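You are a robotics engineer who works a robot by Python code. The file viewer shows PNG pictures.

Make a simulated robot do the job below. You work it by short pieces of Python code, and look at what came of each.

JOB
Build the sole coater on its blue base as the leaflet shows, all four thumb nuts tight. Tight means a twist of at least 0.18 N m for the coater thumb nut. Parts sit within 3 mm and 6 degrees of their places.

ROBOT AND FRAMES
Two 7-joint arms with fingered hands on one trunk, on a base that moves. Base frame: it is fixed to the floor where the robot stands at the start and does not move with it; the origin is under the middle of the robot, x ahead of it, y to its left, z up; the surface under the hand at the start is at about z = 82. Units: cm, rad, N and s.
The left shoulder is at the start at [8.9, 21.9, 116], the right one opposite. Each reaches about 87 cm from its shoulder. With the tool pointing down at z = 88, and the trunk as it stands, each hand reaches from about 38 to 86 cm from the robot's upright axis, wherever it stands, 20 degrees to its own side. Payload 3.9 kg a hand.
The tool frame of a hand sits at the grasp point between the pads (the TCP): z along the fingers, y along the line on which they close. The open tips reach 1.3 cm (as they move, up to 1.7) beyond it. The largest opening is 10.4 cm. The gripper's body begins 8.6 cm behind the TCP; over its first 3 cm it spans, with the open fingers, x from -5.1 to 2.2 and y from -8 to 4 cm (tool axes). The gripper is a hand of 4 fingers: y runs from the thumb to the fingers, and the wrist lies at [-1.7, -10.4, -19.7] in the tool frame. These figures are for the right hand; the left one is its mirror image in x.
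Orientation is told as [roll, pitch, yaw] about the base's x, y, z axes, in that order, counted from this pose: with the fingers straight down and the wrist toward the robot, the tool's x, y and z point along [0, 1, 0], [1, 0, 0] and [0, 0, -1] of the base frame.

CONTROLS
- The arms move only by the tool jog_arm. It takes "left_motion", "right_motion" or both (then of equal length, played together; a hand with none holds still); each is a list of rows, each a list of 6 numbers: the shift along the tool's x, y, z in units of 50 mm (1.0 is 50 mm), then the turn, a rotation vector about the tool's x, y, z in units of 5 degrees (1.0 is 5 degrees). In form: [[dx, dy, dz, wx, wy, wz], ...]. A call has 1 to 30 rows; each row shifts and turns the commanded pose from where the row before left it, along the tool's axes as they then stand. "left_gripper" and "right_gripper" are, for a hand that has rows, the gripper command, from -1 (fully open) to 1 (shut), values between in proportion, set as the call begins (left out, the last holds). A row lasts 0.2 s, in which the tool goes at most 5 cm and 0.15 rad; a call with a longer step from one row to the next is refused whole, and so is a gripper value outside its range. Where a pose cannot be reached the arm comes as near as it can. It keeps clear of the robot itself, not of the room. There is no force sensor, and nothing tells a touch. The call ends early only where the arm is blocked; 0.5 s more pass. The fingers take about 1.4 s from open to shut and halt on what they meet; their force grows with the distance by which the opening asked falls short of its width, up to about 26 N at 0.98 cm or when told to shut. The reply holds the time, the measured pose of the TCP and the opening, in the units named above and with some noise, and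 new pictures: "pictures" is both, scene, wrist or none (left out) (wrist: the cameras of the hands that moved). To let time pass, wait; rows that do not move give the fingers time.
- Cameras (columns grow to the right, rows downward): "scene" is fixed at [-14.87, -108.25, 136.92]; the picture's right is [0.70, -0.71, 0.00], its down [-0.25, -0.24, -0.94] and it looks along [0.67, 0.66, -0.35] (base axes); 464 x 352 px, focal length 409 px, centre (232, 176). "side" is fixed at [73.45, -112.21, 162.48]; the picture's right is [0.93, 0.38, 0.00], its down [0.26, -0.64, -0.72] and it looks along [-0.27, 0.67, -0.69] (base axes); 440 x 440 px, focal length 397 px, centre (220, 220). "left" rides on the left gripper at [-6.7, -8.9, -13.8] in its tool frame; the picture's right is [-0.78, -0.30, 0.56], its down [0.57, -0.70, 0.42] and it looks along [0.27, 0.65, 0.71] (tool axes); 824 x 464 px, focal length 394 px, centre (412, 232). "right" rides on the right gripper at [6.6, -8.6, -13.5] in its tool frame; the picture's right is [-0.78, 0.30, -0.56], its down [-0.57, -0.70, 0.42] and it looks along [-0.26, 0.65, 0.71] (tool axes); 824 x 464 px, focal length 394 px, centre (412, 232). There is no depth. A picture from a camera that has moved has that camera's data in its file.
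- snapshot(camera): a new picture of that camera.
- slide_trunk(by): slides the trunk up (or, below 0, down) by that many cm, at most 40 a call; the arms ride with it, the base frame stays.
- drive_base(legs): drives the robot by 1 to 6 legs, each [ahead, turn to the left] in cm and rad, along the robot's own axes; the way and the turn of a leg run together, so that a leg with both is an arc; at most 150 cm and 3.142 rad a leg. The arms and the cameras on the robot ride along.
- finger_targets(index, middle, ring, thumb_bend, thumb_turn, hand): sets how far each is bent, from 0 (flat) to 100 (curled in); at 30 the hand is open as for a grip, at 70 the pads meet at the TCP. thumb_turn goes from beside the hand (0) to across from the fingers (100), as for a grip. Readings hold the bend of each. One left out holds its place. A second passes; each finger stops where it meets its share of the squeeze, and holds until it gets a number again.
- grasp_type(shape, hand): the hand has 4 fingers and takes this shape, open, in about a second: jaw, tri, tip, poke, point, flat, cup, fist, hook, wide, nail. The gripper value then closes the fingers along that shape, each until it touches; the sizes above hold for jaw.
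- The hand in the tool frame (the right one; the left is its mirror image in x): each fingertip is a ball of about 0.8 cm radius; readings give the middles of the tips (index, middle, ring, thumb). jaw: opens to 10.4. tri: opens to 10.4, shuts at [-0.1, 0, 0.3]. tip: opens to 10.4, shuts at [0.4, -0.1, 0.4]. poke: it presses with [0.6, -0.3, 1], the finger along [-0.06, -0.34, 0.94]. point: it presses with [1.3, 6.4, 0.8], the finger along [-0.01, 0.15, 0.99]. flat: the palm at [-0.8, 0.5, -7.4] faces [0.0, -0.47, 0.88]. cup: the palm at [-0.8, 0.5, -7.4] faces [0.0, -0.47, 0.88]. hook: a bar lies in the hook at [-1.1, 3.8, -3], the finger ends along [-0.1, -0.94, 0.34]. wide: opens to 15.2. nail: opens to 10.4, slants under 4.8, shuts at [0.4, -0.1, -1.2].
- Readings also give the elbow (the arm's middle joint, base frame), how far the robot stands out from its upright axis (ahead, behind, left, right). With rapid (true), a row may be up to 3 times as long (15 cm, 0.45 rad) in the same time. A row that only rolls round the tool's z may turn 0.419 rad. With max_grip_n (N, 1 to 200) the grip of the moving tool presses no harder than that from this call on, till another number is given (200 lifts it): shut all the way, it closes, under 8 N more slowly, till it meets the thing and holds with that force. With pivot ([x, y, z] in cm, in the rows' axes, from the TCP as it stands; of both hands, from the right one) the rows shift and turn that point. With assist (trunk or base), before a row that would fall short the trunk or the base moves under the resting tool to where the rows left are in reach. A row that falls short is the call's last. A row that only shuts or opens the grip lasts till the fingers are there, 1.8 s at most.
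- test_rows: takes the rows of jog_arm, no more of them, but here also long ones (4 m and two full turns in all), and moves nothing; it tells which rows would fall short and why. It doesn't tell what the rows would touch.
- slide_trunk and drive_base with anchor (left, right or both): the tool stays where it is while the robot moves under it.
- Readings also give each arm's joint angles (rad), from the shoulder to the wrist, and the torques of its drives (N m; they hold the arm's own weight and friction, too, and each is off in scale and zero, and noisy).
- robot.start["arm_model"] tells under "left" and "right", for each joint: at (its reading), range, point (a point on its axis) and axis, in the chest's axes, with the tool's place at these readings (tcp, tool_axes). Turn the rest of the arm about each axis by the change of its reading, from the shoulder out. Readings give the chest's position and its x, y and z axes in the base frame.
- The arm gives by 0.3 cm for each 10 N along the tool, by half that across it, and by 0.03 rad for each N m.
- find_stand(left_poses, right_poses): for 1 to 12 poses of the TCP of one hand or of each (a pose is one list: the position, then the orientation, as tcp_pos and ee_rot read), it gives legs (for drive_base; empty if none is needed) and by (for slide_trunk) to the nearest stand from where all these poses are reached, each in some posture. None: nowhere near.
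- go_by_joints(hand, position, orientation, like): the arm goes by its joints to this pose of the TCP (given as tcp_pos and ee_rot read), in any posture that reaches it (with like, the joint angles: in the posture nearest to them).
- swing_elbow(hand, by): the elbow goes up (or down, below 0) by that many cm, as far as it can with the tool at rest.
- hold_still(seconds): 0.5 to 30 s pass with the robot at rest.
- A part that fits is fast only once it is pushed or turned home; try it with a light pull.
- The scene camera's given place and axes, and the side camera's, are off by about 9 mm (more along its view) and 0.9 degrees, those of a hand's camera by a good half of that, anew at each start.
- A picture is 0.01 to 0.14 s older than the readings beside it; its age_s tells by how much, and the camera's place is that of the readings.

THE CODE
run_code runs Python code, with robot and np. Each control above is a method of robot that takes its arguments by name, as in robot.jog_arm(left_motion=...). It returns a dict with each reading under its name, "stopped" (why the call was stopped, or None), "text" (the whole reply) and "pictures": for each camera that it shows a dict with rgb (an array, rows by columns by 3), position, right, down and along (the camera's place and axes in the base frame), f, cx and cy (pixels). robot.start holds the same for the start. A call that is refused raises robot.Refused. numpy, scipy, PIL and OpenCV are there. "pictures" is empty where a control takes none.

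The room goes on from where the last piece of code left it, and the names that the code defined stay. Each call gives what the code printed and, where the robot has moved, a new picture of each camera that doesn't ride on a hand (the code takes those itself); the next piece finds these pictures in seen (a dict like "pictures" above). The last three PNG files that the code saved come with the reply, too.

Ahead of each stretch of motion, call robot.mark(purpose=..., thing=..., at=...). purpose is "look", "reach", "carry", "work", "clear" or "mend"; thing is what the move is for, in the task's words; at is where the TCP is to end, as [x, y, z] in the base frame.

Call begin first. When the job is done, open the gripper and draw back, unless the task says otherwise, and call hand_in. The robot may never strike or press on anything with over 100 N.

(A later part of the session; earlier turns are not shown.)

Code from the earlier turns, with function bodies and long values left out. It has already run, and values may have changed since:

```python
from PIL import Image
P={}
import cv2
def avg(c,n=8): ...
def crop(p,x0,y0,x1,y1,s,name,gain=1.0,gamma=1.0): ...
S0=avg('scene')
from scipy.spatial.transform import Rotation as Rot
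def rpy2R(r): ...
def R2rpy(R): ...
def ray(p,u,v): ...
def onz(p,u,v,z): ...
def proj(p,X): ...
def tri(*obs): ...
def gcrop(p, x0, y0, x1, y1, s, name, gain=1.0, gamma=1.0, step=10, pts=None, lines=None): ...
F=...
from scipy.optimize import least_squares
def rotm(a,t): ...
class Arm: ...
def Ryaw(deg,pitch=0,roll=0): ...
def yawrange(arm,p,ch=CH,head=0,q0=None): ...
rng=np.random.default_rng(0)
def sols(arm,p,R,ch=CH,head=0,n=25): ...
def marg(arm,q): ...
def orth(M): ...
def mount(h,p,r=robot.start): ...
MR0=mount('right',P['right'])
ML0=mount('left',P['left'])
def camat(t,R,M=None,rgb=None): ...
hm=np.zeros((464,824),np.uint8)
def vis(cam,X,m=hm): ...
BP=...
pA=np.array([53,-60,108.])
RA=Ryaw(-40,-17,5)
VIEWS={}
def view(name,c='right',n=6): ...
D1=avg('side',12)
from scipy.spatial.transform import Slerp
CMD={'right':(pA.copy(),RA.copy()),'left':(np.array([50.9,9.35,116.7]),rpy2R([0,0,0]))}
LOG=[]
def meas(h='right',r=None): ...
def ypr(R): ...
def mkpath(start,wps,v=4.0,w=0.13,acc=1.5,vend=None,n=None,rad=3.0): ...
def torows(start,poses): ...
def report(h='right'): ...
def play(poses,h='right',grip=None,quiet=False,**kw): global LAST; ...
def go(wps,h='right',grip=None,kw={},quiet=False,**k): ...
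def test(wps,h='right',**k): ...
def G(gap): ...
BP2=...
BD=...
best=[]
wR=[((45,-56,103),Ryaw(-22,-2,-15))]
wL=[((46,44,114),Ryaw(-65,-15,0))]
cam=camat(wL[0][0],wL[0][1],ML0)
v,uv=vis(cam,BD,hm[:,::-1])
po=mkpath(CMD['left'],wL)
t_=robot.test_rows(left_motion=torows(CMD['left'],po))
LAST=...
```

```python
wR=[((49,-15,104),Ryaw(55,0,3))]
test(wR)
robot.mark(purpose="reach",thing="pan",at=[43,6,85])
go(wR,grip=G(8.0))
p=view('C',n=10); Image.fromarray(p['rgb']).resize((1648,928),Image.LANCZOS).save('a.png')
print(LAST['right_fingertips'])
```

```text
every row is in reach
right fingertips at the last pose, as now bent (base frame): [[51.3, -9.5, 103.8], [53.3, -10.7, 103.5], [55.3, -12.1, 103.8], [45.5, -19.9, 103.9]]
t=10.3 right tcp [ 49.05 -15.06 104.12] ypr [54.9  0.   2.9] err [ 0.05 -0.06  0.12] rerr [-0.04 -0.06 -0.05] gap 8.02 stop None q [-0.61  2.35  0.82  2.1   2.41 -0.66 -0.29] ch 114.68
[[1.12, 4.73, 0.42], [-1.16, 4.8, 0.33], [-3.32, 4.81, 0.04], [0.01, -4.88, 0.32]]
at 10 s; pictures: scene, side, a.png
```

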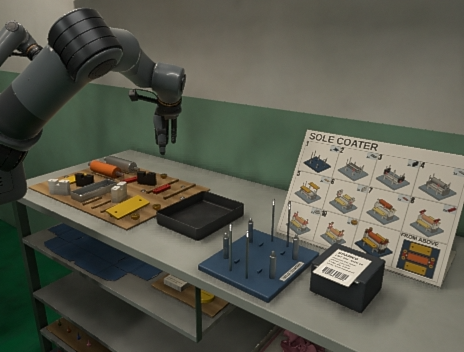

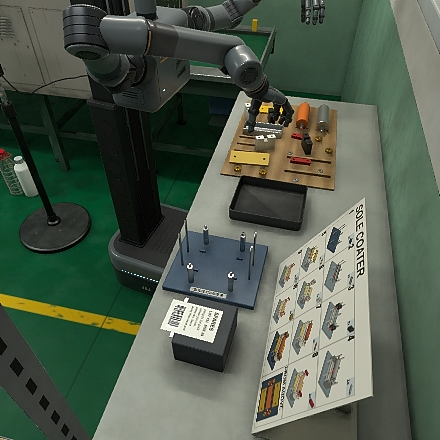

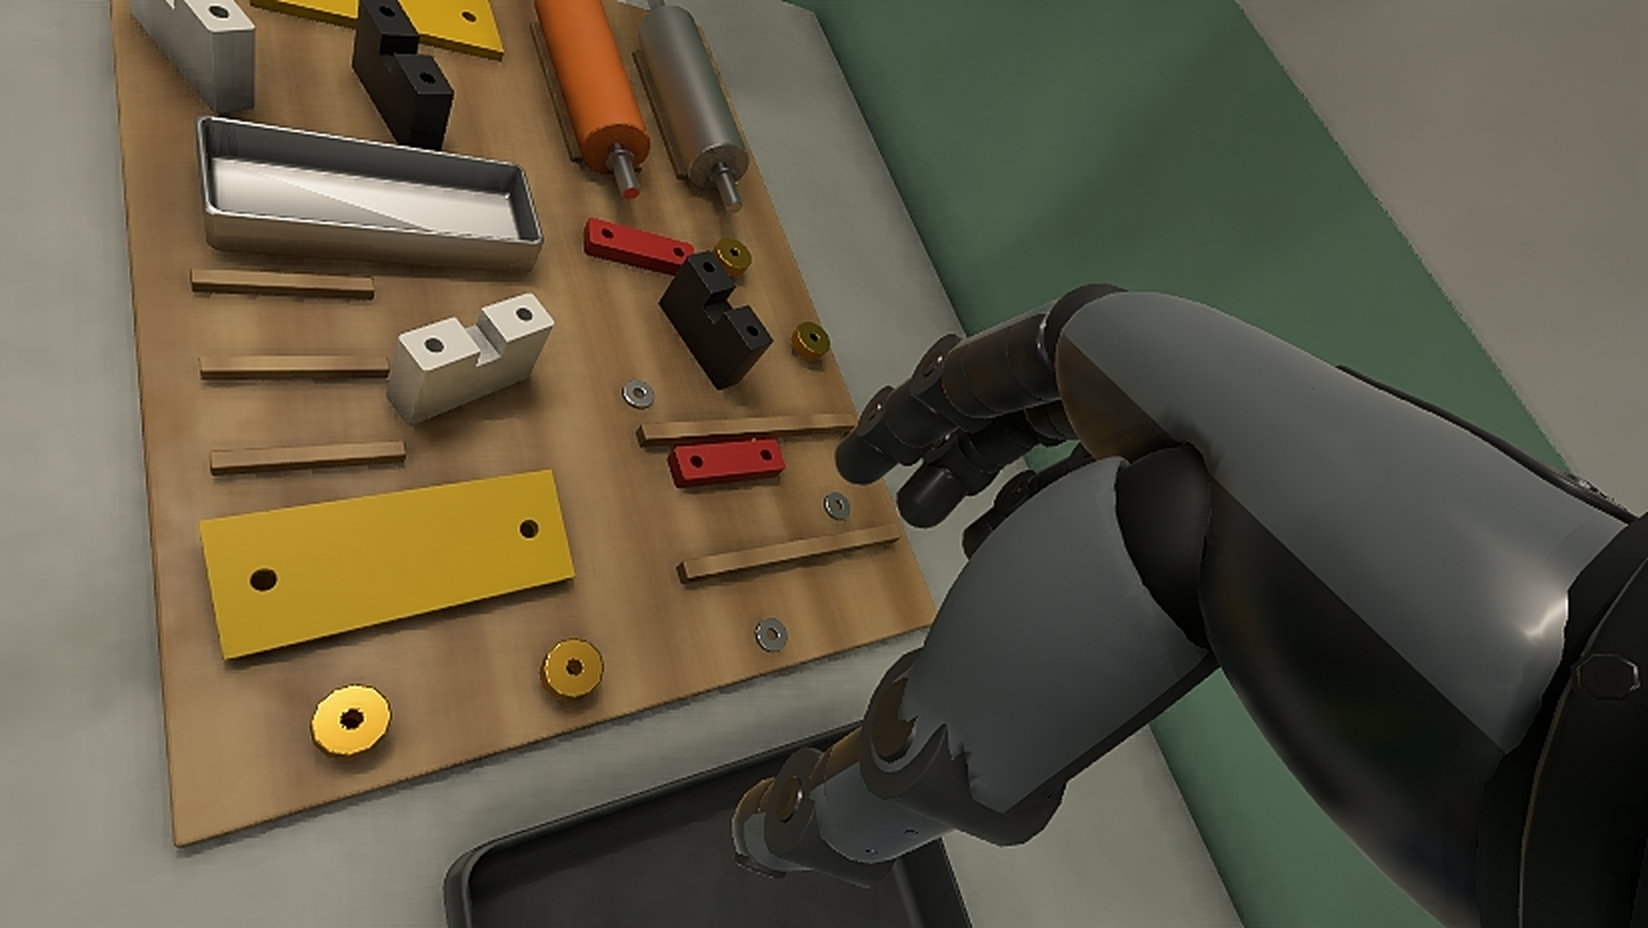

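```python
P['right']['read']=robot.start;P['right']['cam']='right';VIEWS['R0']=P['right']
for k,p in VIEWS.items():
    m=mount(p['cam'],p,p['read']); M0=MR0 if p['cam']=='right' else ML0
    print(k,m[0],Rot.from_matrix(M0[1].T@m[1]).as_rotvec()*1000)
OBS={}
def addobs(v,d,s=1.0):
    for k,uv in d.items(): OBS.setdefault(k,{})[v]=np.array(uv,float)/s
addobs('C',dict(y1a=(263.5,579.5),y1b=(528.5,529),n1=(351.5,718.5),n2=(574,666.5),n3=(813,338),n4=(735,253),w1=(638,393.5),w2=(837,505.5),w3=(771,634.5),r1a=(696.5,461.5),r1b=(766,454.5),r2a=(607.5,233.5),r2b=(678,251.5),h1a=(434,345.5),h1b=(524,314.5),k1b=(709,267.5),k1a=(752,330.5),k2b=(387,11),k2a=(428,78),h2a=(218.5,11.5),y2b=(469,17),brdB=(176,846)),2)
addobs('L1',dict(y1a=(1314,200),y1b=(1180,271.5),n1=(1261,180),n2=(1158,235),n3=(955,473),n4=(1001.5,517),w1=(1105,389),w2=(980,383),w3=(1047,303),w4=(1389,788),r1a=(1074,352.5),r1b=(1022,377.5),r2a=(1114.5,482),r2b=(1052,496),h1a=(1233,274.5),h1b=(1177,319),k1b=(1034,428.5),k1a=(1010.5,399),k2b=(1321.5,517.5),k2a=(1269,465.5),h2b=(1559.5,455),h2a=(1461.5,411),y2b=(1258.5,695),y2a=(1493,638.5),brdB=(1328,146),brdC=(937,353)),2)
addobs('L0',dict(w1=(625.5,357),w2=(613.5,240),w3=(718,241.5),r1b=(617,281),r1a=(651,311.5),r2b=(521.5,370),r2a=(540,410),k1a=(565,312),k1b=(542,348),n3=(522.5,285.5),n4=(500,342.5),h1b=(662.5,427),y1b=(772,375.5),brdC=(640,172)))
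addobs('R0',dict(w2=(66.5,91.5),w3=(88.5,173.5),brdC=(173.5,113)))
addobs('side',dict(y1a=(235,156.4),y1b=(264.1,158.9),n1=(237.6,167.6),n2=(262.8,171.4),n3=(329.1,149.5),w1=(290,152.6),w2=(320.2,170.6),w3=(295.6,179.7),w4=(279.4,105.3),r1a=(293.8,159.2),r1b=(307.6,160.4),r2a=(295,134.4),h1a=(259.2,137.4),h1b=(271.7,136.3),k1b=(306,134.5),k1a=(309.2,142.2),k2a=(272.4,115.2),h2a=(250.7,110.3),h2b=(247.6,104.4),y2a=(262.5,108.4),y2b=(287.2,111.4),brdB=(220.5,173.8),brdC=(334.2,189.4)))
addobs('scene',dict(y1a=(116,211.8),y1b=(140.2,200),n1=(135.3,214.7),n2=(156.7,205.5),n3=(163.8,174.8),w1=(143,190.7),w2=(182.7,186.8),w3=(182.5,198),w4=(66,176.7),brdB=(126.7,229.5),brdC=(210.5,189.3)))
for k in ['bA','bB','bC','bD','s1t','s2t','s3t','s4t','s1b','s2b','s3b','s4b','p1t','p2t','p3t','p4t','leafTL','leafBL','leafBR']:
    addobs('scene',{k:F[k][0]});addobs('side',{k:F[k][1]})
S0['cam']='scene';D1['cam']='side';VIEWS['scene']=S0;VIEWS['side']=D1
gcrop(VIEWS['B'],40,70,350,270,5,'a.png',1.4)
gcrop(VIEWS['B'],40,270,350,464,5,'b.png',1.4)
gcrop(VIEWS['A'],0,320,300,464,5,'c.png',1.4)
```

```text
A [  6.56   -8.47  -13.537] [ 1.535  2.324 -3.316]
L0 [ -6.377  -8.903 -13.645] [-0.109 -0.057  0.303]
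B [  6.528  -8.55  -13.785] [ 0.136  0.253 -1.059]
L1 [ -6.63   -8.886 -13.706] [-0.031 -0.714 -2.077]
C [  6.631  -8.65  -13.409] [ 1.843  2.892 -0.368]
R0 [  6.666  -8.62  -13.637] [0. 0. 0.]
at 10 s; pictures: a.png, b.png, c.png
```

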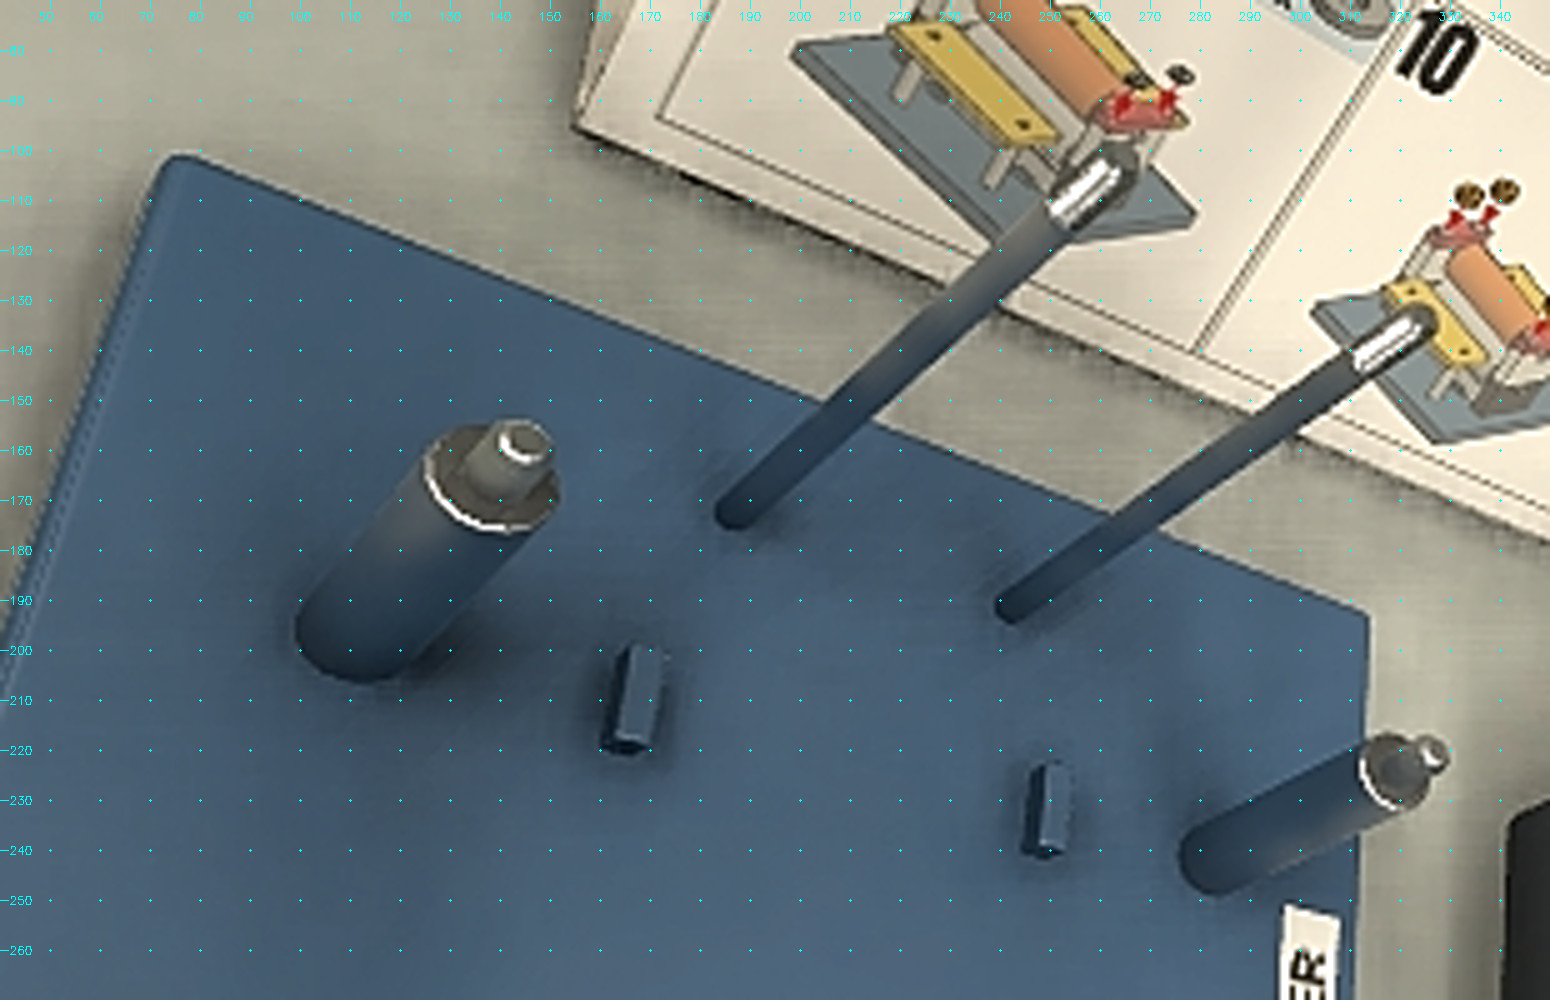

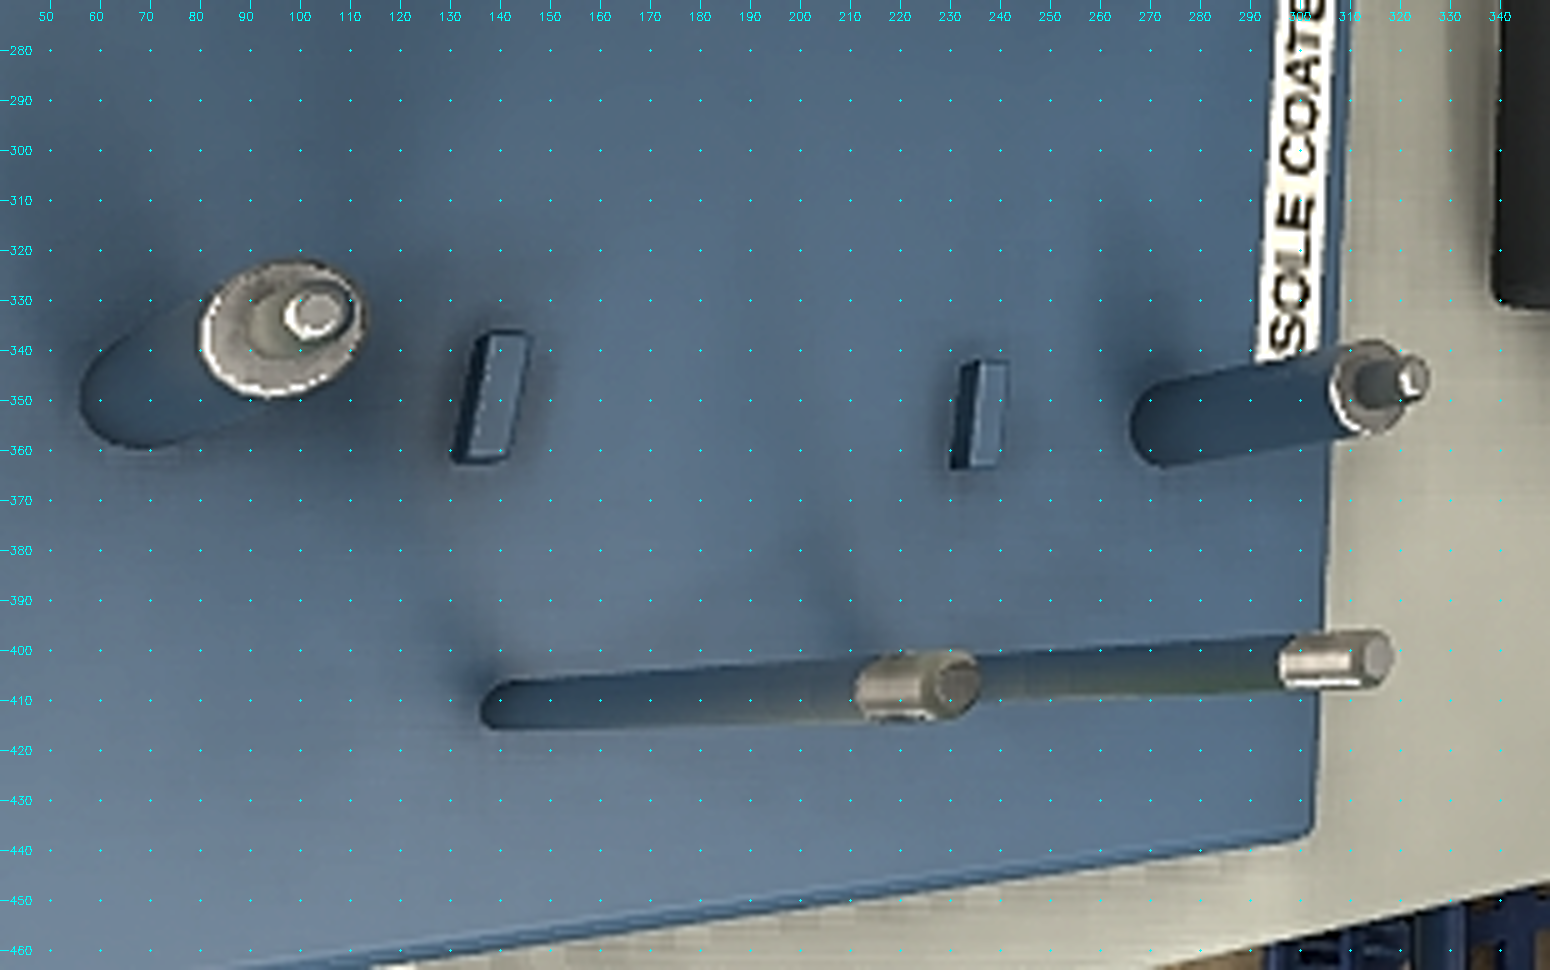

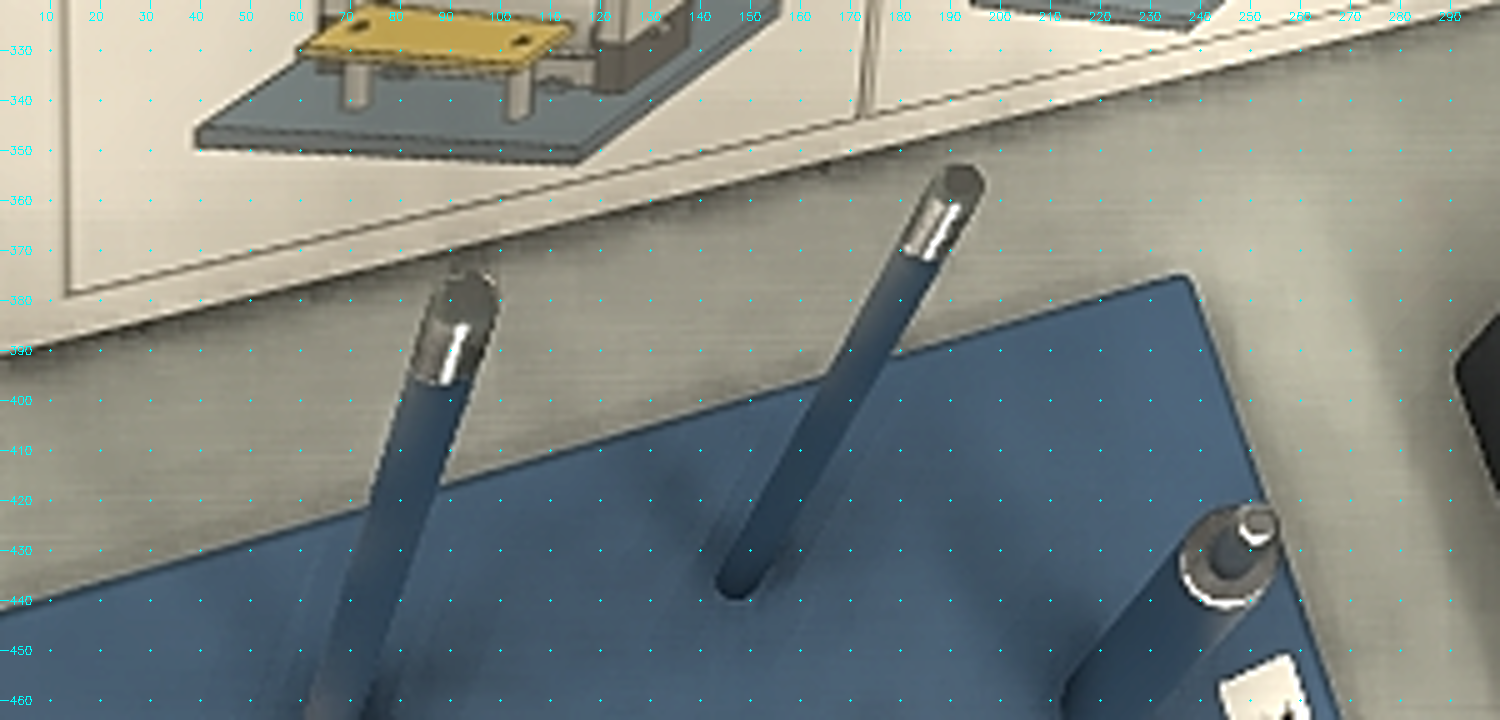

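```python
addobs('B',dict(s1t=(231.5,406.5),s2t=(315.5,402),s3t=(263.5,103.3),s4t=(324.3,134.3),s1b=(141.8,410.8),s3b=(187,172.3),s4b=(242.3,191.4),p1t=(104,332.3),p3t=(144.6,158.3),p2t=(323,345.6),p4t=(326.6,220.6),p1s=(96.6,335.6),p3s=(138.4,165.3),p2s=(313.7,347.3),p4s=(319,224.2),bD=(75.6,100),bC=(314,192.5),bB=(302.8,435.3),g00=(171.3,93.4),g10=(279.3,140.3),leafBL=(154.3,95)))
addobs('A',dict(s3t=(94.2,378.5),s4t=(192.5,356),s4b=(147.3,436),p4t=(251.6,424.3),p4s=(245.9,431.4),bC=(238,374.2),g00=(13.4,379),g10=(173.2,343.3)))
# leaflet matches A-B
sift=cv2.SIFT_create()
def up(p,s=2): return cv2.resize(cv2.cvtColor(p['rgb'],cv2.COLOR_RGB2GRAY),None,fx=s,fy=s,interpolation=cv2.INTER_CUBIC)
ga,gb=up(VIEWS['A']),up(VIEWS['B'])
ka,da=sift.detectAndCompute(ga,None);kb,db=sift.detectAndCompute(gb,None)
m=[a for a,b in cv2.BFMatcher().knnMatch(da,db,k=2) if a.distance<.8*b.distance]
a=np.float32([ka[x.queryIdx].pt for x in m]);b=np.float32([kb[x.trainIdx].pt for x in m])
ok=a[:,0]<850; a,b=a[ok],b[ok]
Hab,inl=cv2.findHomography(a,b,cv2.RANSAC,2.0); print(inl.sum())
wb=cv2.warpPerspective(gb,Hab,ga.shape[::-1],flags=cv2.INTER_CUBIC|cv2.WARP_INVERSE_MAP)
for i,c in enumerate([(200,650),(460,600),(635,560),(480,430),(660,420),(785,420),(690,270),(810,300),(560,345),(330,530),(760,520)]):
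    x,y=c;h=28
    T=ga[y-h:y+h,x-h:x+h].astype(np.float32);I=wb[y-h-6:y+h+6,x-h-6:x+h+6].astype(np.float32)
    res=cv2.matchTemplate(I,T,cv2.TM_CCOEFF_NORMED);j,k=np.unravel_index(res.argmax(),res.shape)
    if res.max()<.85 or min(j,k)==0 or max(j,k)==12: continue
    sp=lambda l,c_,r:.5*(l-r)/(l-2*c_+r)
    dx=k-6+sp(*res[j,k-1:k+2]);dy=j-6+sp(*res[j-1:j+2,k])
    q=cv2.perspectiveTransform(np.float32([[[x+dx,y+dy]]]),Hab)[0,0]
    addobs('A',{f'lf{i}':(np.array([x,y])+.5)/2});addobs('B',{f'lf{i}':(q+.5)/2})
MNOM={'right':(np.array([6.6,-8.6,-13.55]),MR0[1]@Rot.from_rotvec([.0009,.0014,-.0012]).as_matrix()),'left':(np.array([-6.65,-8.9,-13.75]),ML0[1]@Rot.from_rotvec([0,-.0003,-.001]).as_matrix())}
def Rc(p): return orth(np.stack([p['right'],p['down'],p['along']],1))
def toolpose(p):
    h=p['cam']; t1,R1=meas(h,p['read']); M=MNOM[h]
    R2=Rc(p)@M[1].T; R=orth(R1+R2); t2=p['position']-R@M[0]
    return (t1+t2)/2,R
BN=['x','y','z','yaw','sdx','sdy','sh','pdx','pdy','ph','ps','hx','hy']
BP0=np.array([49,-54.2,83,np.radians(6.8),8.5,2.2,11.6,4.8,6.3,6.4,5.6,11.2,9.5])
def basept(k,b):
    x,y,z,yaw,sdx,sdy,sh,pdx,pdy,ph,ps,hx,hy=b
    sg={'1':(-1,1),'2':(-1,-1),'3':(1,1),'4':(1,-1),'A':(-1,1),'B':(-1,-1),'C':(1,-1),'D':(1,1)}[k[1]]
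    if k[0]=='s': l=(sg[0]*sdx,sg[1]*sdy,sh if k[2]=='t' else 0)
    elif k[0]=='p': l=(sg[0]*pdx,sg[1]*pdy,{'t':ph,'s':ps,'b':0}[k[2]])
    else: l=(sg[0]*hx,sg[1]*hy,0)
    c,s=np.cos(yaw),np.sin(yaw)
    return np.array([x+c*l[0]-s*l[1],y+s*l[0]+c*l[1],z+l[2]])
isbase=lambda k:(k[0] in 'sp' and len(k)==3 and k[1] in '1234') or k in('bA','bB','bC','bD')
SIG={'scene':0.5,'side':0.45}
def mkcam(t,R,p,fs=1): return dict(position=t,right=R[:,0],down=R[:,1],along=R[:,2],f=p['f']*fs,cx=p['cx'],cy=p['cy'],rgb=p['rgb'])
CAL={}
def bundle(verbose=True,same=()):
    vs=sorted({v for o in OBS.values() for v in o}); hv=[v for v in vs if VIEWS[v]['cam'] in MNOM]; fv=[v for v in vs if v not in hv]
    pts=[k for k,o in OBS.items() if not isbase(k) and len(o)>1]
    TP={v:toolpose(VIEWS[v]) for v in hv}
    X0=[CAL['pts'][k] if k in CAL.get('pts',{}) else tri(*[(VIEWS[v],*uv) for v,uv in OBS[k].items()])[0] for k in pts]
    x0=np.r_[np.zeros(12+6*len(vs)),CAL.get('base',BP0),np.ravel(X0)]
    def unpack(x):
        M={h:(MNOM[h][0]+x[6*i:6*i+3],MNOM[h][1]@Rot.from_rotvec(x[6*i+3:6*i+6]).as_matrix()) for i,h in enumerate(['right','left'])}
        C={};T={}
        for i,v in enumerate(vs):
            d=x[12+6*i:18+6*i];p=VIEWS[v];dR=Rot.from_rotvec(d[3:]).as_matrix()
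            if v in hv:
                t,R=TP[v];t=t+d[:3];R=dR@R;m=M[p['cam']];C[v]=mkcam(t+R@m[0],R@m[1],p);T[v]=(t,R)
            else: C[v]=mkcam(p['position']+d[:3],dR@Rc(p),p)
        n=12+6*len(vs); b=x[n:n+len(BP0)]; X=dict(zip(pts,x[n+len(BP0):].reshape(-1,3)))
        for k in OBS:
            if isbase(k): X[k]=basept(k,b)
        return M,C,b,X,T
    idx={v:[k for k in OBS if v in OBS[k] and (isbase(k) or k in pts)] for v in vs}
    UV={v:np.array([OBS[k][v] for k in idx[v]]) for v in vs}
    SG={v:np.array([SIG.get(v,0.35)*(2.5 if k[0]=='b' or k.startswith('leaf') else 1) for k in idx[v]])[:,None] for v in vs}
    def res(x):
        M,C,b,X,T=unpack(x); r=[x[0:3]/.4,x[3:6]/.008,x[6:9]/.4,x[9:12]/.008]
        for i,v in enumerate(vs):
            d=x[12+6*i:18+6*i]; r+= [d[:3]/.06,d[3:]/.0012] if v in hv else [d[:3]/1.2,d[3:]/.016]
        for g in same:
            z=np.array([X[k][2] for k in g if k in X]); r.append((z-z.mean())/.02)
        for v in vs:
            e=((proj(C[v],np.array([X[k] for k in idx[v]]))-UV[v])/SG[v]).ravel()
            r.append(np.sign(e)*np.sqrt(8*(np.sqrt(1+e*e/4)-1)))
        return np.concatenate(r)
    s=least_squares(res,x0,x_scale='jac',max_nfev=25)
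    M,C,b,X,T=unpack(s.x); CAL.update(M=M,C=C,base=b,pts=X,T=T)
    sd=np.sqrt(np.diag(np.linalg.inv(s.jac.T@s.jac)))
    if verbose:
        print('cost',2*s.cost,len(s.fun)-len(s.x))
        print('R',s.x[:3],np.degrees(s.x[3:6]),'sd',sd[:3],np.degrees(sd[3:6]));print('L',s.x[6:9],np.degrees(s.x[9:12]))
        for i,v in enumerate(vs):
            e=proj(C[v],np.array([X[k] for k in idx[v]]))-UV[v]; n=np.linalg.norm(e,axis=1)
            print(v,s.x[12+6*i:15+6*i].round(2),np.degrees(s.x[15+6*i:18+6*i]).round(2),'rms %.2f'%np.sqrt((n**2).mean()),[(k,e[j].round(1).tolist()) for j,k in enumerate(idx[v]) if n[j]>1.1])
        n=12+6*len(vs); print({k:(round(float(v),3),round(float(s_),3)) for k,v,s_ in zip(BN,b,sd[n:])})
SAME=[['w1','w2','w3','w4'],['n1','n2','n3','n4'],['r1a','r1b','r2a','r2b'],['h1a','h1b','h2a','h2b'],['k1a','k1b','k2a','k2b'],['y2a','y2b']]
bundle(same=SAME)
for k,X in CAL['pts'].items():
    if not k.startswith('lf'): print(k,X.round(2),end='; ')
```

```text
302
cost 172.16080342698294 258
R [ 0.961 -1.381 -0.723] [ 0.382  0.329 -0.473] sd [0.091 0.09  0.178] [0.099 0.083 0.077]
L [0.145 0.233 0.113] [ 0.096 -0.997 -0.257]
A [-0.04  0.03  0.01] [-0.02 -0.06  0.  ] rms 0.25 []
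B [ 0.03 -0.02  0.  ] [-0.07  0.08 -0.  ] rms 0.51 [('s3t', [1.3, -1.4])]
C [-0.03 -0.03 -0.04] [-0.02  0.03  0.01] rms 0.20 []
L0 [ 0.01 -0.01 -0.01] [-0.01 -0.   -0.02] rms 0.30 []
L1 [0.01 0.01 0.  ] [-0.01 -0.02  0.04] rms 0.36 []
R0 [0.03 0.02 0.04] [ 0.04 -0.03 -0.01] rms 0.30 []
scene [-1.04 -0.08 -0.74] [-0.08 -0.22  0.62] rms 0.75 [('bA', [-0.5, -1.3]), ('bC', [0.5, -1.0]), ('s4t', [0.3, 2.8])]
side [ 0.83 -0.86 -0.02] [-0.12 -0.14 -0.34] rms 0.34 [('leafBL', [1.1, -0.3])]
{'x': (49.503, 0.078), 'y': (-52.519, 0.098), 'z': (83.392, 0.215), 'yaw': (0.122, 0.002), 'sdx': (8.759, 0.036), 'sdy': (2.313, 0.012), 'sh': (11.839, 0.058), 'pdx': (5.047, 0.022), 'pdy': (6.658, 0.028), 'ph': (6.645, 0.042), 'ps': (5.517, 0.041), 'hx': (11.412, 0.058), 'hy': (9.934, 0.05)}
y1a [37.22 -6.63 84.11]; y1b [46.99 -4.49 84.26]; n1 [ 40.22 -12.15  84.1 ]; n2 [ 48.55 -10.93  84.09]; n3 [66.31  9.77 84.09]; n4 [61.47 15.74 84.09]; w1 [53.82  4.5  82.89]; w2 [65.79 -2.12 82.89]; w3 [59.46 -9.81 82.89]; r1a [56.24 -0.21 83.88]; r1b [60.82  0.56 83.89]; r2a [52.82 15.08 83.89]; r2b [57.42 14.92 83.89]; h1a [42.66  2.72 87.47]; h1b [46.57  5.17 87.48]; k1b [57.34 10.96 87.2 ]; k1a [59.45  6.87 87.19]; k2b [40.67 24.08 87.2 ]; k2a [42.6  19.88 87.19]; h2a [33.89 19.74 87.47]; y2b [45.63 31.36 83.47]; brdB [ 35.37 -15.38  82.38]; w4 [41.02 35.99 82.9 ]; h2b [31.32 23.58 87.48]; y2a [35.73 29.72 83.48]; brdC [71.78 -9.72 82.61]; leafTL [ 79.05 -43.17 108.28]; leafBL [ 64.3  -45.3   82.02]; leafBR [ 70.36 -87.01  82.33]; g00 [ 64.65 -46.22  82.9 ]; g10 [ 66.06 -56.17  83.11]; bA [ 36.97 -44.05  83.39]; bB [ 39.38 -63.77  83.39]; bC [ 62.04 -60.99  83.39]; bD [ 59.62 -41.27  83.39]; s1t [ 40.53 -51.29  95.23]; s2t [ 41.09 -55.88  95.23]; s3t [ 57.92 -49.16  95.23]; s4t [ 58.48 -53.75  95.23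]; s1b [ 40.53 -51.29  83.39]; s2b [ 41.09 -55.88  83.39]; s3b [ 57.92 -49.16  83.39]; s4b [ 58.48 -53.75  83.39]; p1t [ 43.68 -46.52  90.04]; p2t [ 45.3  -59.74  90.04]; p3t [ 53.7  -45.3   90.04]; p4t [ 55.32 -58.51  90.04]; p1s [ 43.68 -46.52  88.91]; p3s [ 53.7  -45.3   88.91]; p2s [ 45.3  -59.74  88.91]; p4s [ 55.32 -58.51  88.91];
at 10 s; pictures: none, as the robot has not moved
```

```python
def sphere_outline(cam,c,r,n=40):
    d=c-cam['position'];D=np.linalg.norm(d);d/=D
    a=np.cross(d,cam['down']);a/=np.linalg.norm(a);b=np.cross(d,a)
    th=np.linspace(0,2*np.pi,n)[:,None]; rr=r*np.sqrt(1-r*r/D/D)
    return proj(cam,c-d*r*r/D+rr*(np.cos(th)*a+np.sin(th)*b))
p=VIEWS['C']
L=[]
for M in (MNOM['right'],CAL['M']['right']):
    cam=camat(np.zeros(3),np.eye(3),M)
    L.append([sphere_outline(cam,np.array(c),0.8) for c in p['read']['right_fingertips']])
a=gcrop(p,340,170,540,464,3,None,2.0,0.8,20,lines=L[0]);b=gcrop(p,340,170,540,464,3,None,2.0,0.8,20,lines=L[1])
Image.fromarray(np.hstack([a,b])).save('a.png')
```

```text
at 10 s; pictures: a.png
```

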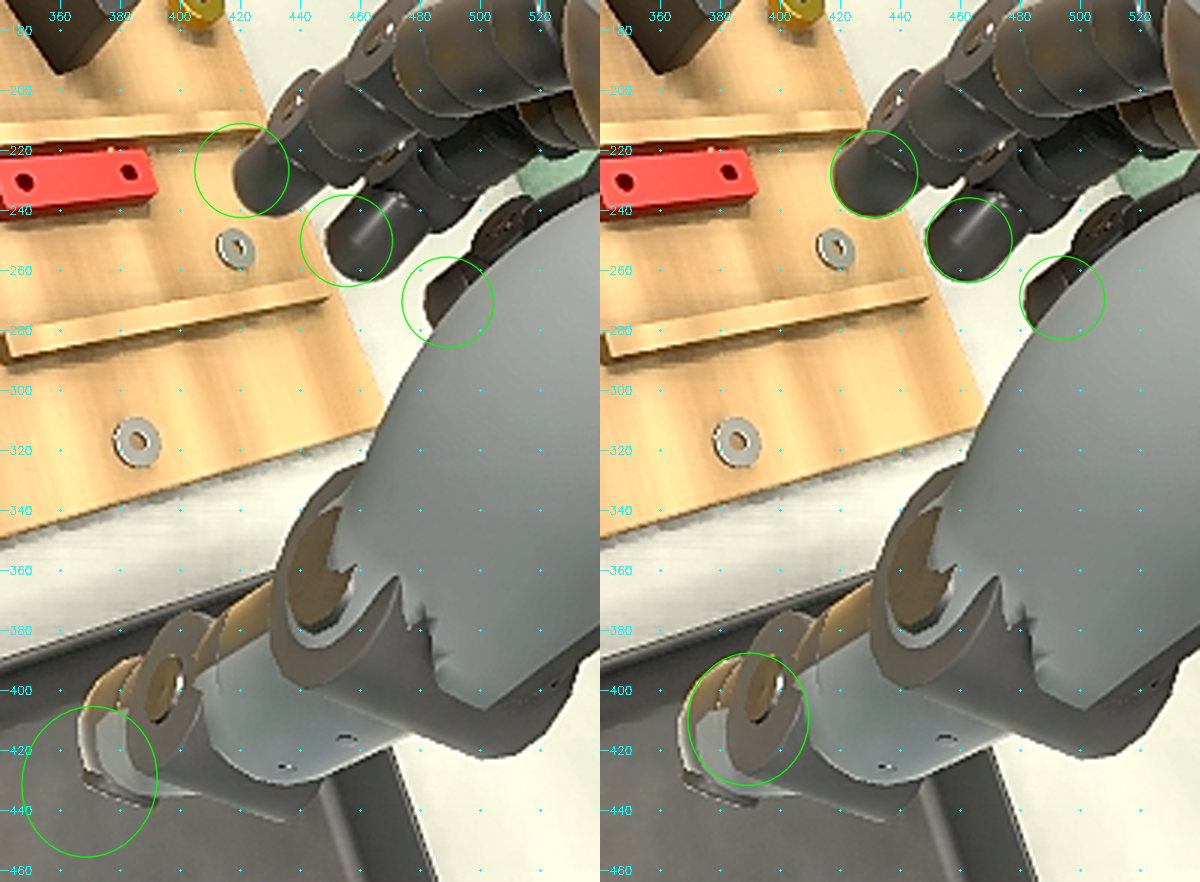

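```python
import inspect
from scipy.ndimage import map_coordinates, gaussian_filter
OBS['s4t'].pop('scene',None); OBS['s3t'].pop('B',None)
def smooth(cam,sig=0.7):
    if '_sm' not in cam: cam['_sm']=gaussian_filter((cam['rgb'].astype(np.float32)/255)**0.7*255,(sig,sig,0))
    return cam['_sm']
def edge_search(cam,uv,nrm,k,tan=1.0):
    im=smooth(cam); s=np.arange(-k-1,k+1.01,0.25); T=np.stack([-nrm[:,1],nrm[:,0]],1)
    prof=0
    for t in (-tan,0,tan):
        Q=uv[:,None,:]+s[None,:,None]*nrm[:,None,:]+t*T[:,None,:]-.5
        prof=prof+np.stack([map_coordinates(im[...,c],[Q[...,1],Q[...,0]],order=1,mode='nearest') for c in range(3)],-1)/3
    g=np.linalg.norm(prof[:,4:]-prof[:,:-4],axis=-1); sg=s[2:-2]
    j=(g*np.exp(-.5*(sg/(k*1.0))**2)).argmax(1)
    off=np.zeros(len(uv));st=np.zeros(len(uv))
    for i,jj in enumerate(j):
        while 0<jj<len(sg)-1 and g[i,jj+1]>g[i,jj]: jj+=1
        while 0<jj<len(sg)-1 and g[i,jj-1]>g[i,jj]: jj-=1
        if jj<2 or jj>len(sg)-3: continue
        a,b,c=g[i,jj-2],g[i,jj],g[i,jj+2]; d=a-2*b+c
        off[i]=sg[jj]+(np.clip(.25*(a-c)/d,-.5,.5) if d<-1e-6 else 0); st[i]=b
    return off,st
def seg(a,b,step=0.3,trim=0.15):
    a=np.array(a,float);b=np.array(b,float);L=np.linalg.norm(b-a);n=step if isinstance(step,int) else 12
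    u=np.linspace(trim/L,1-trim/L,n)[:,None]; return a+(b-a)*u,np.tile((b-a)/L,(n,1))
def circ(c,r,n=16,ax=2,a0=0,a1=2*np.pi):
    th=np.linspace(a0,a1,n,endpoint=False)+(a1-a0)/n/2; E=np.eye(3);e1,e2=E[(ax+1)%3],E[(ax+2)%3]
    return np.array(c,float)+r*(np.cos(th)[:,None]*e1+np.sin(th)[:,None]*e2),-np.sin(th)[:,None]*e1+np.cos(th)[:,None]*e2
def boxedges(L,W,H,o,n=(14,5,8),trim=0.25,notch=0,bottom=True):
    """box centred in x,y, top at z=0, o camera in the local frame. returns P,T,visible"""
    out=[];hx,hy=L/2,W/2
    vx={s:s*o[0]>hx for s in(1,-1)};vy={s:s*o[1]>hy for s in(1,-1)}
    for s in(1,-1):
        if notch:
            for t in(1,-1): out.append((*seg((t*notch,s*hy,0),(t*hx,s*hy,0),n[0]//2,trim),True))
        else: out.append((*seg((-hx,s*hy,0),(hx,s*hy,0),n[0],trim),True))
        out.append((*seg((s*hx,-hy,0),(s*hx,hy,0),n[1],trim),True))
        out.append((*seg((-hx,s*hy,-H),(hx,s*hy,-H),n[0],trim),vy[s] and bottom))
        out.append((*seg((s*hx,-hy,-H),(s*hx,hy,-H),n[1],trim),vx[s] and bottom))
        if n[2]:
            for t in(1,-1): out.append((*seg((s*hx-s*.03,t*hy-t*.03,0),(s*hx-s*.03,t*hy-t*.03,-H),n[2],trim),vx[s]!=vy[t]))
    return out
def cyl_sil(c0,c1,r,o,n=12,trim=0.15):
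    c0=np.array(c0,float);c1=np.array(c1,float);a=(c1-c0)/np.linalg.norm(c1-c0)
    d=o-c0;d=d-a*(d@a);D=np.linalg.norm(d);d/=D;e=np.cross(a,d);cs=min(r/D,.99);sn=np.sqrt(1-cs*cs)
    return [(*seg(c0+r*(cs*d+s*sn*e),c1+r*(cs*d+s*sn*e),n,trim),True) for s in(1,-1)]
def cat(E): return np.concatenate([e[0] for e in E]),np.concatenate([e[1] for e in E]),np.concatenate([np.broadcast_to(e[2],len(e[0])) for e in E])
def m_block(d,o): return cat(boxedges(d['L'],d['W'],d['H'],o,notch=0.75)+[(*circ((s*d['S']/2,0,0),d['r']),True) for s in(1,-1)])
def m_bar(d,o): return cat(boxedges(d['L'],d['W'],d['H'],o,n=(16,6,0))+[(*circ((s*d['S']/2,0,0),d['r']),True) for s in(1,-1)])
def m_pan(d,o): return cat(boxedges(d['L'],d['W'],d['H'],o,n=(24,8,0),trim=0.8))
def m_roll(d,o):
    E=cyl_sil((-d['L']/2,0,0),(d['L']/2,0,0),d['R'],o,24,.3)
    for s in(1,-1):
        near=s*o[0]>d['L']/2
        E+=[(a,b,near or abs(o[0])<d['L']/2+6) for a,b,_ in cyl_sil((s*(d['A']/2-1.6),0,0),(s*d['A']/2,0,0),d['r'],o,6,.15)]
        Pc,Tc=circ((s*d['L']/2,0,0),d['R'],24,0); nr=Pc*[0,1,1]
        E.append((Pc,Tc,near|(((o-Pc)*nr).sum(1)>0)))
        Pc,Tc=circ((s*d['A']/2,0,0),d['r'],10,0); nr=Pc*[0,1,1]
        E.append((Pc,Tc,(s*o[0]>d['A']/2)|(((o-Pc)*nr).sum(1)>0)))
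    return cat(E)
def m_disc(d,o):
    Pc,Tc=circ((0,0,0),d['R'],32); Pb,Tb=circ((0,0,-d['H']),d['R'],32); f=((o-Pb)*(Pb*[1,1,0])).sum(1)>0
    return cat([(Pc,Tc,True if d['H']>.4 else ~f),(Pb,Tb,f),(*circ((0,0,0),d['r'],16),True)])
def pose_of(d): return np.array([d['x'],d['y'],d['z']]),Rot.from_euler('xyz',[d.get('rx',0),d.get('ry',0),d.get('yaw',0)],degrees=True).as_matrix()
def model_uv(model,d,cam):
    t,R=pose_of(d); Pm,Tm,v=model(d,R.T@(cam['position']-t)); W=Pm@R.T+t
    uv=proj(cam,W); T=proj(cam,W+0.01*Tm@R.T)-uv; T/=np.linalg.norm(T,axis=1)[:,None]+1e-12
    return uv,np.stack([T[:,1],-T[:,0]],1),v,W
def fit(model,d,cams,free,ks=(5,3,2,1.5),prior={},thr=5,quiet=False):
    d=dict(d); d0=dict(d)
    for k in ks:
        D=[]
        for cam in cams:
            uv,n,v,W=model_uv(model,d,cam); Hh,Ww=cam['rgb'].shape[:2]
            v=v&(uv[:,0]>3)&(uv[:,0]<Ww-3)&(uv[:,1]>3)&(uv[:,1]<Hh-3)
            if cam.get('mask') is not None:
                ui=np.clip(uv.astype(int),0,[Ww-1,Hh-1]); v&=cam['mask'][ui[:,1],ui[:,0]]==0
            off,st=edge_search(cam,uv,n,k*cam.get('ks',1)); v&=st>thr
            D.append((v,uv+off[:,None]*n,n,np.minimum(1,st/20)*cam.get('w',1)))
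        def res(x):
            e=dict(d);e.update(zip(free,x));r=[]
            for cam,(v,q,n,w) in zip(cams,D): r.append((((model_uv(model,e,cam)[0]-q)*n).sum(1)*w)[v])
            r=np.concatenate(r); sc=max(.35,k/5); r=np.sign(r)*sc*np.sqrt(np.log1p((r/sc)**2))
            return np.r_[r/.35,[(e[p]-d0[p])/s for p,s in prior.items()]]
        s=least_squares(res,[d[f] for f in free],x_scale='jac',max_nfev=15); d.update(zip(free,map(float,s.x)))
    sd=np.sqrt(np.diag(np.linalg.pinv(s.jac.T@s.jac)))
    if not quiet: print(' '.join(f'{f}={d[f]:.2f}({e:.2f})' for f,e in zip(free,sd)),'n',[int(x[0].sum()) for x in D],'rms %.2f'%(np.sqrt(np.mean(s.fun**2))*.35))
    return d
def show(items,cam,name=None,s=None,pad=12,gain=1.5,box=None,size=700):
    U=[];
    for model,d in items:
        uv,n,v,W=model_uv(model,d,cam);U.append(uv[v])
    U=np.concatenate(U); lo=np.floor(U.min(0)-pad).astype(int);hi=np.ceil(U.max(0)+pad).astype(int)
    if box is not None: lo=np.array(box[:2]);hi=np.array(box[2:])
    lo=np.clip(lo,0,np.array(cam['rgb'].shape[1::-1])-20);hi=np.maximum(np.minimum(hi,cam['rgb'].shape[1::-1]),lo+20)
    s=s or max(1,int(size/(hi-lo).max()))
    im=gcrop(cam,*lo,*hi,s,None,gain,0.85,0)
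    for q in U:
        cv2.circle(im,tuple((((q-lo)*s-.5)*16).round().astype(int).tolist()),20,(0,255,0),-1,cv2.LINE_AA,4)
    if name: Image.fromarray(im).save(name)
    return im
def tile(ims,name,cols=3):
    rows=[]
    for i in range(0,len(ims),cols):
        r=ims[i:i+cols];h=max(x.shape[0] for x in r); rows.append(np.hstack([np.pad(x,((0,h-x.shape[0]),(0,4),(0,0))) for x in r]))
    w=max(r.shape[1] for r in rows); Image.fromarray(np.vstack([np.pad(r,((0,4),(0,w-r.shape[1]),(0,0))) for r in rows])).save(name)
C=CAL['C'];X=CAL['pts']
def from2(a,b,**k):
    m=(a+b)/2; return dict(x=m[0],y=m[1],z=m[2],yaw=np.degrees(np.arctan2(b[1]-a[1],b[0]-a[0])),**k)
cs=[tri((C['C'],a[0]/2,a[1]/2),(C['L1'],b[0]/2,b[1]/2)) for a,b in [((196,116),(1462,377)),((526,163),(1187,477)),((545,245),(1167,414)),((201,212),(1420,314))]]
print(cs)
cs=np.array([c[0] for c in cs])
PT={}
PT['pan']=(m_pan,from2((cs[0]+cs[3])/2,(cs[1]+cs[2])/2,L=np.linalg.norm(cs[0]-cs[1]),W=np.linalg.norm(cs[0]-cs[3]),H=2.2))
for k in('h1','h2'): PT[k]=(m_block,from2(X[k+'a'],X[k+'b'],L=6.6,W=2.0,H=4.8,S=4.6,r=.38))
for k in('k1','k2'): PT[k]=(m_block,from2(X[k+'a'],X[k+'b'],L=6.6,W=2.0,H=4.5,S=4.6,r=.38))
for k in('r1','r2'): PT[k]=(m_bar,from2(X[k+'a'],X[k+'b'],L=6.6,W=2.0,H=1.2,S=4.6,r=.38))
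for k in('y1','y2'): PT[k]=(m_bar,from2(X[k+'a'],X[k+'b'],L=13,W=5,H=.7,S=10,r=.38))
PT['y1'][1]['rx']=8
ims=[]
for k,(m,d) in PT.items():
    print(k,end=' ')
    d=fit(m,d,[C['C'],C['L1']],['x','y','z','yaw','L','W','H']+(['r','S'] if k!='pan' else [])+(['rx','ry'] if k=='y1' else []),ks=(6,4,3,2,1.5)); PT[k]=(m,d)
    ims+=[show([PT[k]],C[v],size=380) for v in('C','L1')]
tile(ims[:10],'a.png',4);tile(ims[10:],'b.png',4)
```

```text
[(array([33.308, 15.364, 85.064]), [[-0.6, -0.2], [-0.5, 0.2]]), (array([47.72 , 17.546, 85.34 ]), [[-1.5, -0.1], [-1.4, 0.1]]), (array([48.494, 11.737, 85.372]), [[-0.4, 0.0], [-0.3, 0.0]]), (array([33.969,  9.757, 85.126]), [[-0.5, -0.1], [-0.4, 0.1]])]
pan x=40.95(0.01) y=13.64(0.01) z=85.07(0.01) yaw=8.78(0.08) L=14.20(0.02) W=5.52(0.01) H=2.40(0.02) n [90, 81] rms 0.21
h1 x=44.63(0.01) y=3.95(0.01) z=87.47(0.01) yaw=32.28(0.11) L=6.81(0.02) W=1.99(0.01) H=4.74(0.02) r=0.34(0.01) S=4.62(0.02) n [102, 103] rms 0.18
h2 x=32.61(0.00) y=21.65(0.01) z=87.46(0.01) yaw=123.80(0.11) L=6.81(0.02) W=1.99(0.01) H=4.78(0.02) r=0.34(0.01) S=4.63(0.02) n [55, 103] rms 0.17
k1 x=58.43(0.01) y=8.92(0.01) z=87.16(0.01) yaw=116.87(0.13) L=6.76(0.02) W=1.96(0.01) H=4.45(0.02) r=0.31(0.01) S=4.64(0.02) n [102, 105] rms 0.17
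k2 x=41.64(0.00) y=21.99(0.01) z=87.16(0.01) yaw=114.42(0.12) L=6.74(0.03) W=1.97(0.01) H=4.45(0.02) r=0.33(0.01) S=4.62(0.02) n [91, 101] rms 0.20
r1 x=58.59(0.01) y=0.55(0.01) z=83.71(0.01) yaw=8.96(0.20) L=6.86(0.03) W=2.58(0.02) H=-0.00(0.02) r=0.23(0.02) S=4.61(0.04) n [87, 92] rms 0.33
r2 x=55.15(0.01) y=14.99(0.01) z=83.86(0.01) yaw=-2.44(0.17) L=6.79(0.02) W=2.01(0.02) H=1.11(0.02) r=0.31(0.01) S=4.63(0.02) n [92, 95] rms 0.14
y1 Traceback (most recent call last):
  File "code19", line 124, in <module>
    d=fit(m,d,[C['C'],C['L1']],['x','y','z','yaw','L','W','H']+(['r','S'] if k!='pan' else [])+(['rx','ry'] if k=='y1' else []),ks=(6,4,3,2,1.5)); PT[k]=(m,d)
  File "code19", line 86, in fit
    s=least_squares(res,[d[f] for f in free],x_scale='jac',max_nfev=15); d.update(zip(free,map(float,s.x)))
                         ~^^^
KeyError: 'ry'
at 10 s; pictures: none, as the robot has not moved
```

```python
PT['y1'][1]['ry']=0
PT['r1']=(m_bar,from2(X['r1a'],X['r1b'],L=6.8,W=2.0,H=1.1,S=4.62,r=.32))
PT['r1']=(m_bar,fit(*PT['r1'],[C['C'],C['L1']],['x','y','z','yaw'],ks=(2,1.5)))
for k in('y1','y2'):
    m,d=PT[k]; d['r']=.34
    PT[k]=(m,fit(m,d,[C['C'],C['L1']],['x','y','z','yaw','L','W','H','r','S']+(['rx','ry'] if k=='y1' else []),ks=(6,4,3,2,1.5)))
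a=tri((C['C'],631/2,192/2),(C['L1'],1087/2,508/2))[0]; b=onz(C['L1'],1143/2,815/2,a[2]); print(a,b)
PT['ro']=(m_roll,from2(a,b,L=12.6,R=2.1,A=np.linalg.norm(a-b),r=.45))
a=tri((C['C'],733/2,205/2),(C['L1'],988/2,546/2))[0]; b=onz(C['L1'],1007/2,835/2,a[2]); print(a,b)
PT['rs']=(m_roll,from2(a,b,L=12.6,R=2.0,A=np.linalg.norm(a-b),r=.45))
for k in('ro','rs'):
    m,d=PT[k]; PT[k]=(m,fit(m,d,[C['C'],C['L1']],['x','y','z','yaw','L','R','A','r'],ks=(6,4,3,2,1.5)))
for k in('n1','n2','n3','n4','w1','w2','w3','w4'):
    d=dict(x=X[k][0],y=X[k][1],z=X[k][2],R=1.2 if k[0]=='n' else .9,H=1.0 if k[0]=='n' else .2,r=.3)
    print(k,end=' ');PT[k]=(m_disc,fit(m_disc,d,[C['C'],C['L1'],C['L0']] if k not in('n1','n2','w4') else [C['C'],C['L1']],['x','y','z','R','H','r'],ks=(3,2,1.5),prior=dict(z=.05,H=.3)))
ims=[]
for k in ['pan','h1','h2','k1','k2','r1','r2','y1','y2','ro','rs','n1','n3','w1']:
    ims+=[show([PT[k]],C[v],size=380) for v in('C','L1')]
tile(ims[:12],'a.png',4);tile(ims[12:],'b.png',4)
```

```text
x=58.56(0.01) y=0.20(0.01) z=83.84(0.01) yaw=9.13(0.16) n [98, 83] rms 0.19
x=42.12(0.01) y=-5.57(0.00) z=84.18(0.01) yaw=12.37(0.05) L=13.21(0.01) W=5.19(0.01) H=0.74(0.02) r=0.40(0.00) S=10.03(0.01) rx=13.83(0.23) ry=-0.96(0.09) n [98, 89] rms 0.14
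x=40.68(0.01) y=30.56(0.00) z=83.45(0.01) yaw=9.36(0.06) L=13.24(0.02) W=5.21(0.01) H=0.01(0.02) r=0.40(0.01) S=10.04(0.01) n [39, 92] rms 0.09
[54.206 17.795 85.063] [51.131 37.837 85.063]
[61.553 19.061 85.127] [58.502 38.846 85.127]
x=52.73(0.01) y=27.90(0.01) z=84.84(0.02) yaw=99.21(0.06) L=13.22(0.03) R=2.17(0.01) A=19.59(0.04) r=0.15(0.01) n [87, 107] rms 0.32
x=60.18(0.01) y=29.09(0.01) z=84.94(0.02) yaw=99.37(0.07) L=13.20(0.03) R=2.14(0.01) A=19.66(0.05) r=0.17(0.01) n [95, 104] rms 0.27
n1 x=40.25(0.01) y=-12.16(0.01) z=84.03(0.02) R=1.22(0.00) H=1.11(0.04) r=0.34(0.01) n [58, 53] rms 0.29
n2 x=48.61(0.01) y=-10.95(0.01) z=84.03(0.01) R=1.26(0.01) H=0.80(0.03) r=0.33(0.01) n [59, 62] rms 0.28
n3 x=66.36(0.01) y=9.81(0.01) z=84.05(0.01) R=1.31(0.01) H=0.72(0.03) r=0.26(0.01) n [64, 63, 63] rms 0.23
n4 x=61.46(0.01) y=15.77(0.01) z=84.05(0.01) R=1.29(0.01) H=0.63(0.03) r=0.26(0.01) n [62, 63, 59] rms 0.28
w1 x=53.81(0.01) y=4.50(0.01) z=82.95(0.02) R=0.86(0.01) H=0.04(0.03) r=0.33(0.01) n [46, 48, 48] rms 0.30
w2 x=65.90(0.01) y=-2.10(0.01) z=82.95(0.02) R=0.89(0.01) H=0.30(0.04) r=0.27(0.01) n [48, 44, 48] rms 0.25
w3 x=59.48(0.01) y=-9.82(0.01) z=82.95(0.02) R=0.92(0.01) H=-0.02(0.04) r=0.32(0.01) n [48, 40, 48] rms 0.26
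w4 x=41.02(0.01) y=35.97(0.02) z=82.90(0.05) R=0.87(0.01) H=0.03(0.05) r=0.34(0.01) n [0, 48] rms 0.16
at 10 s; pictures: a.png, b.png
```

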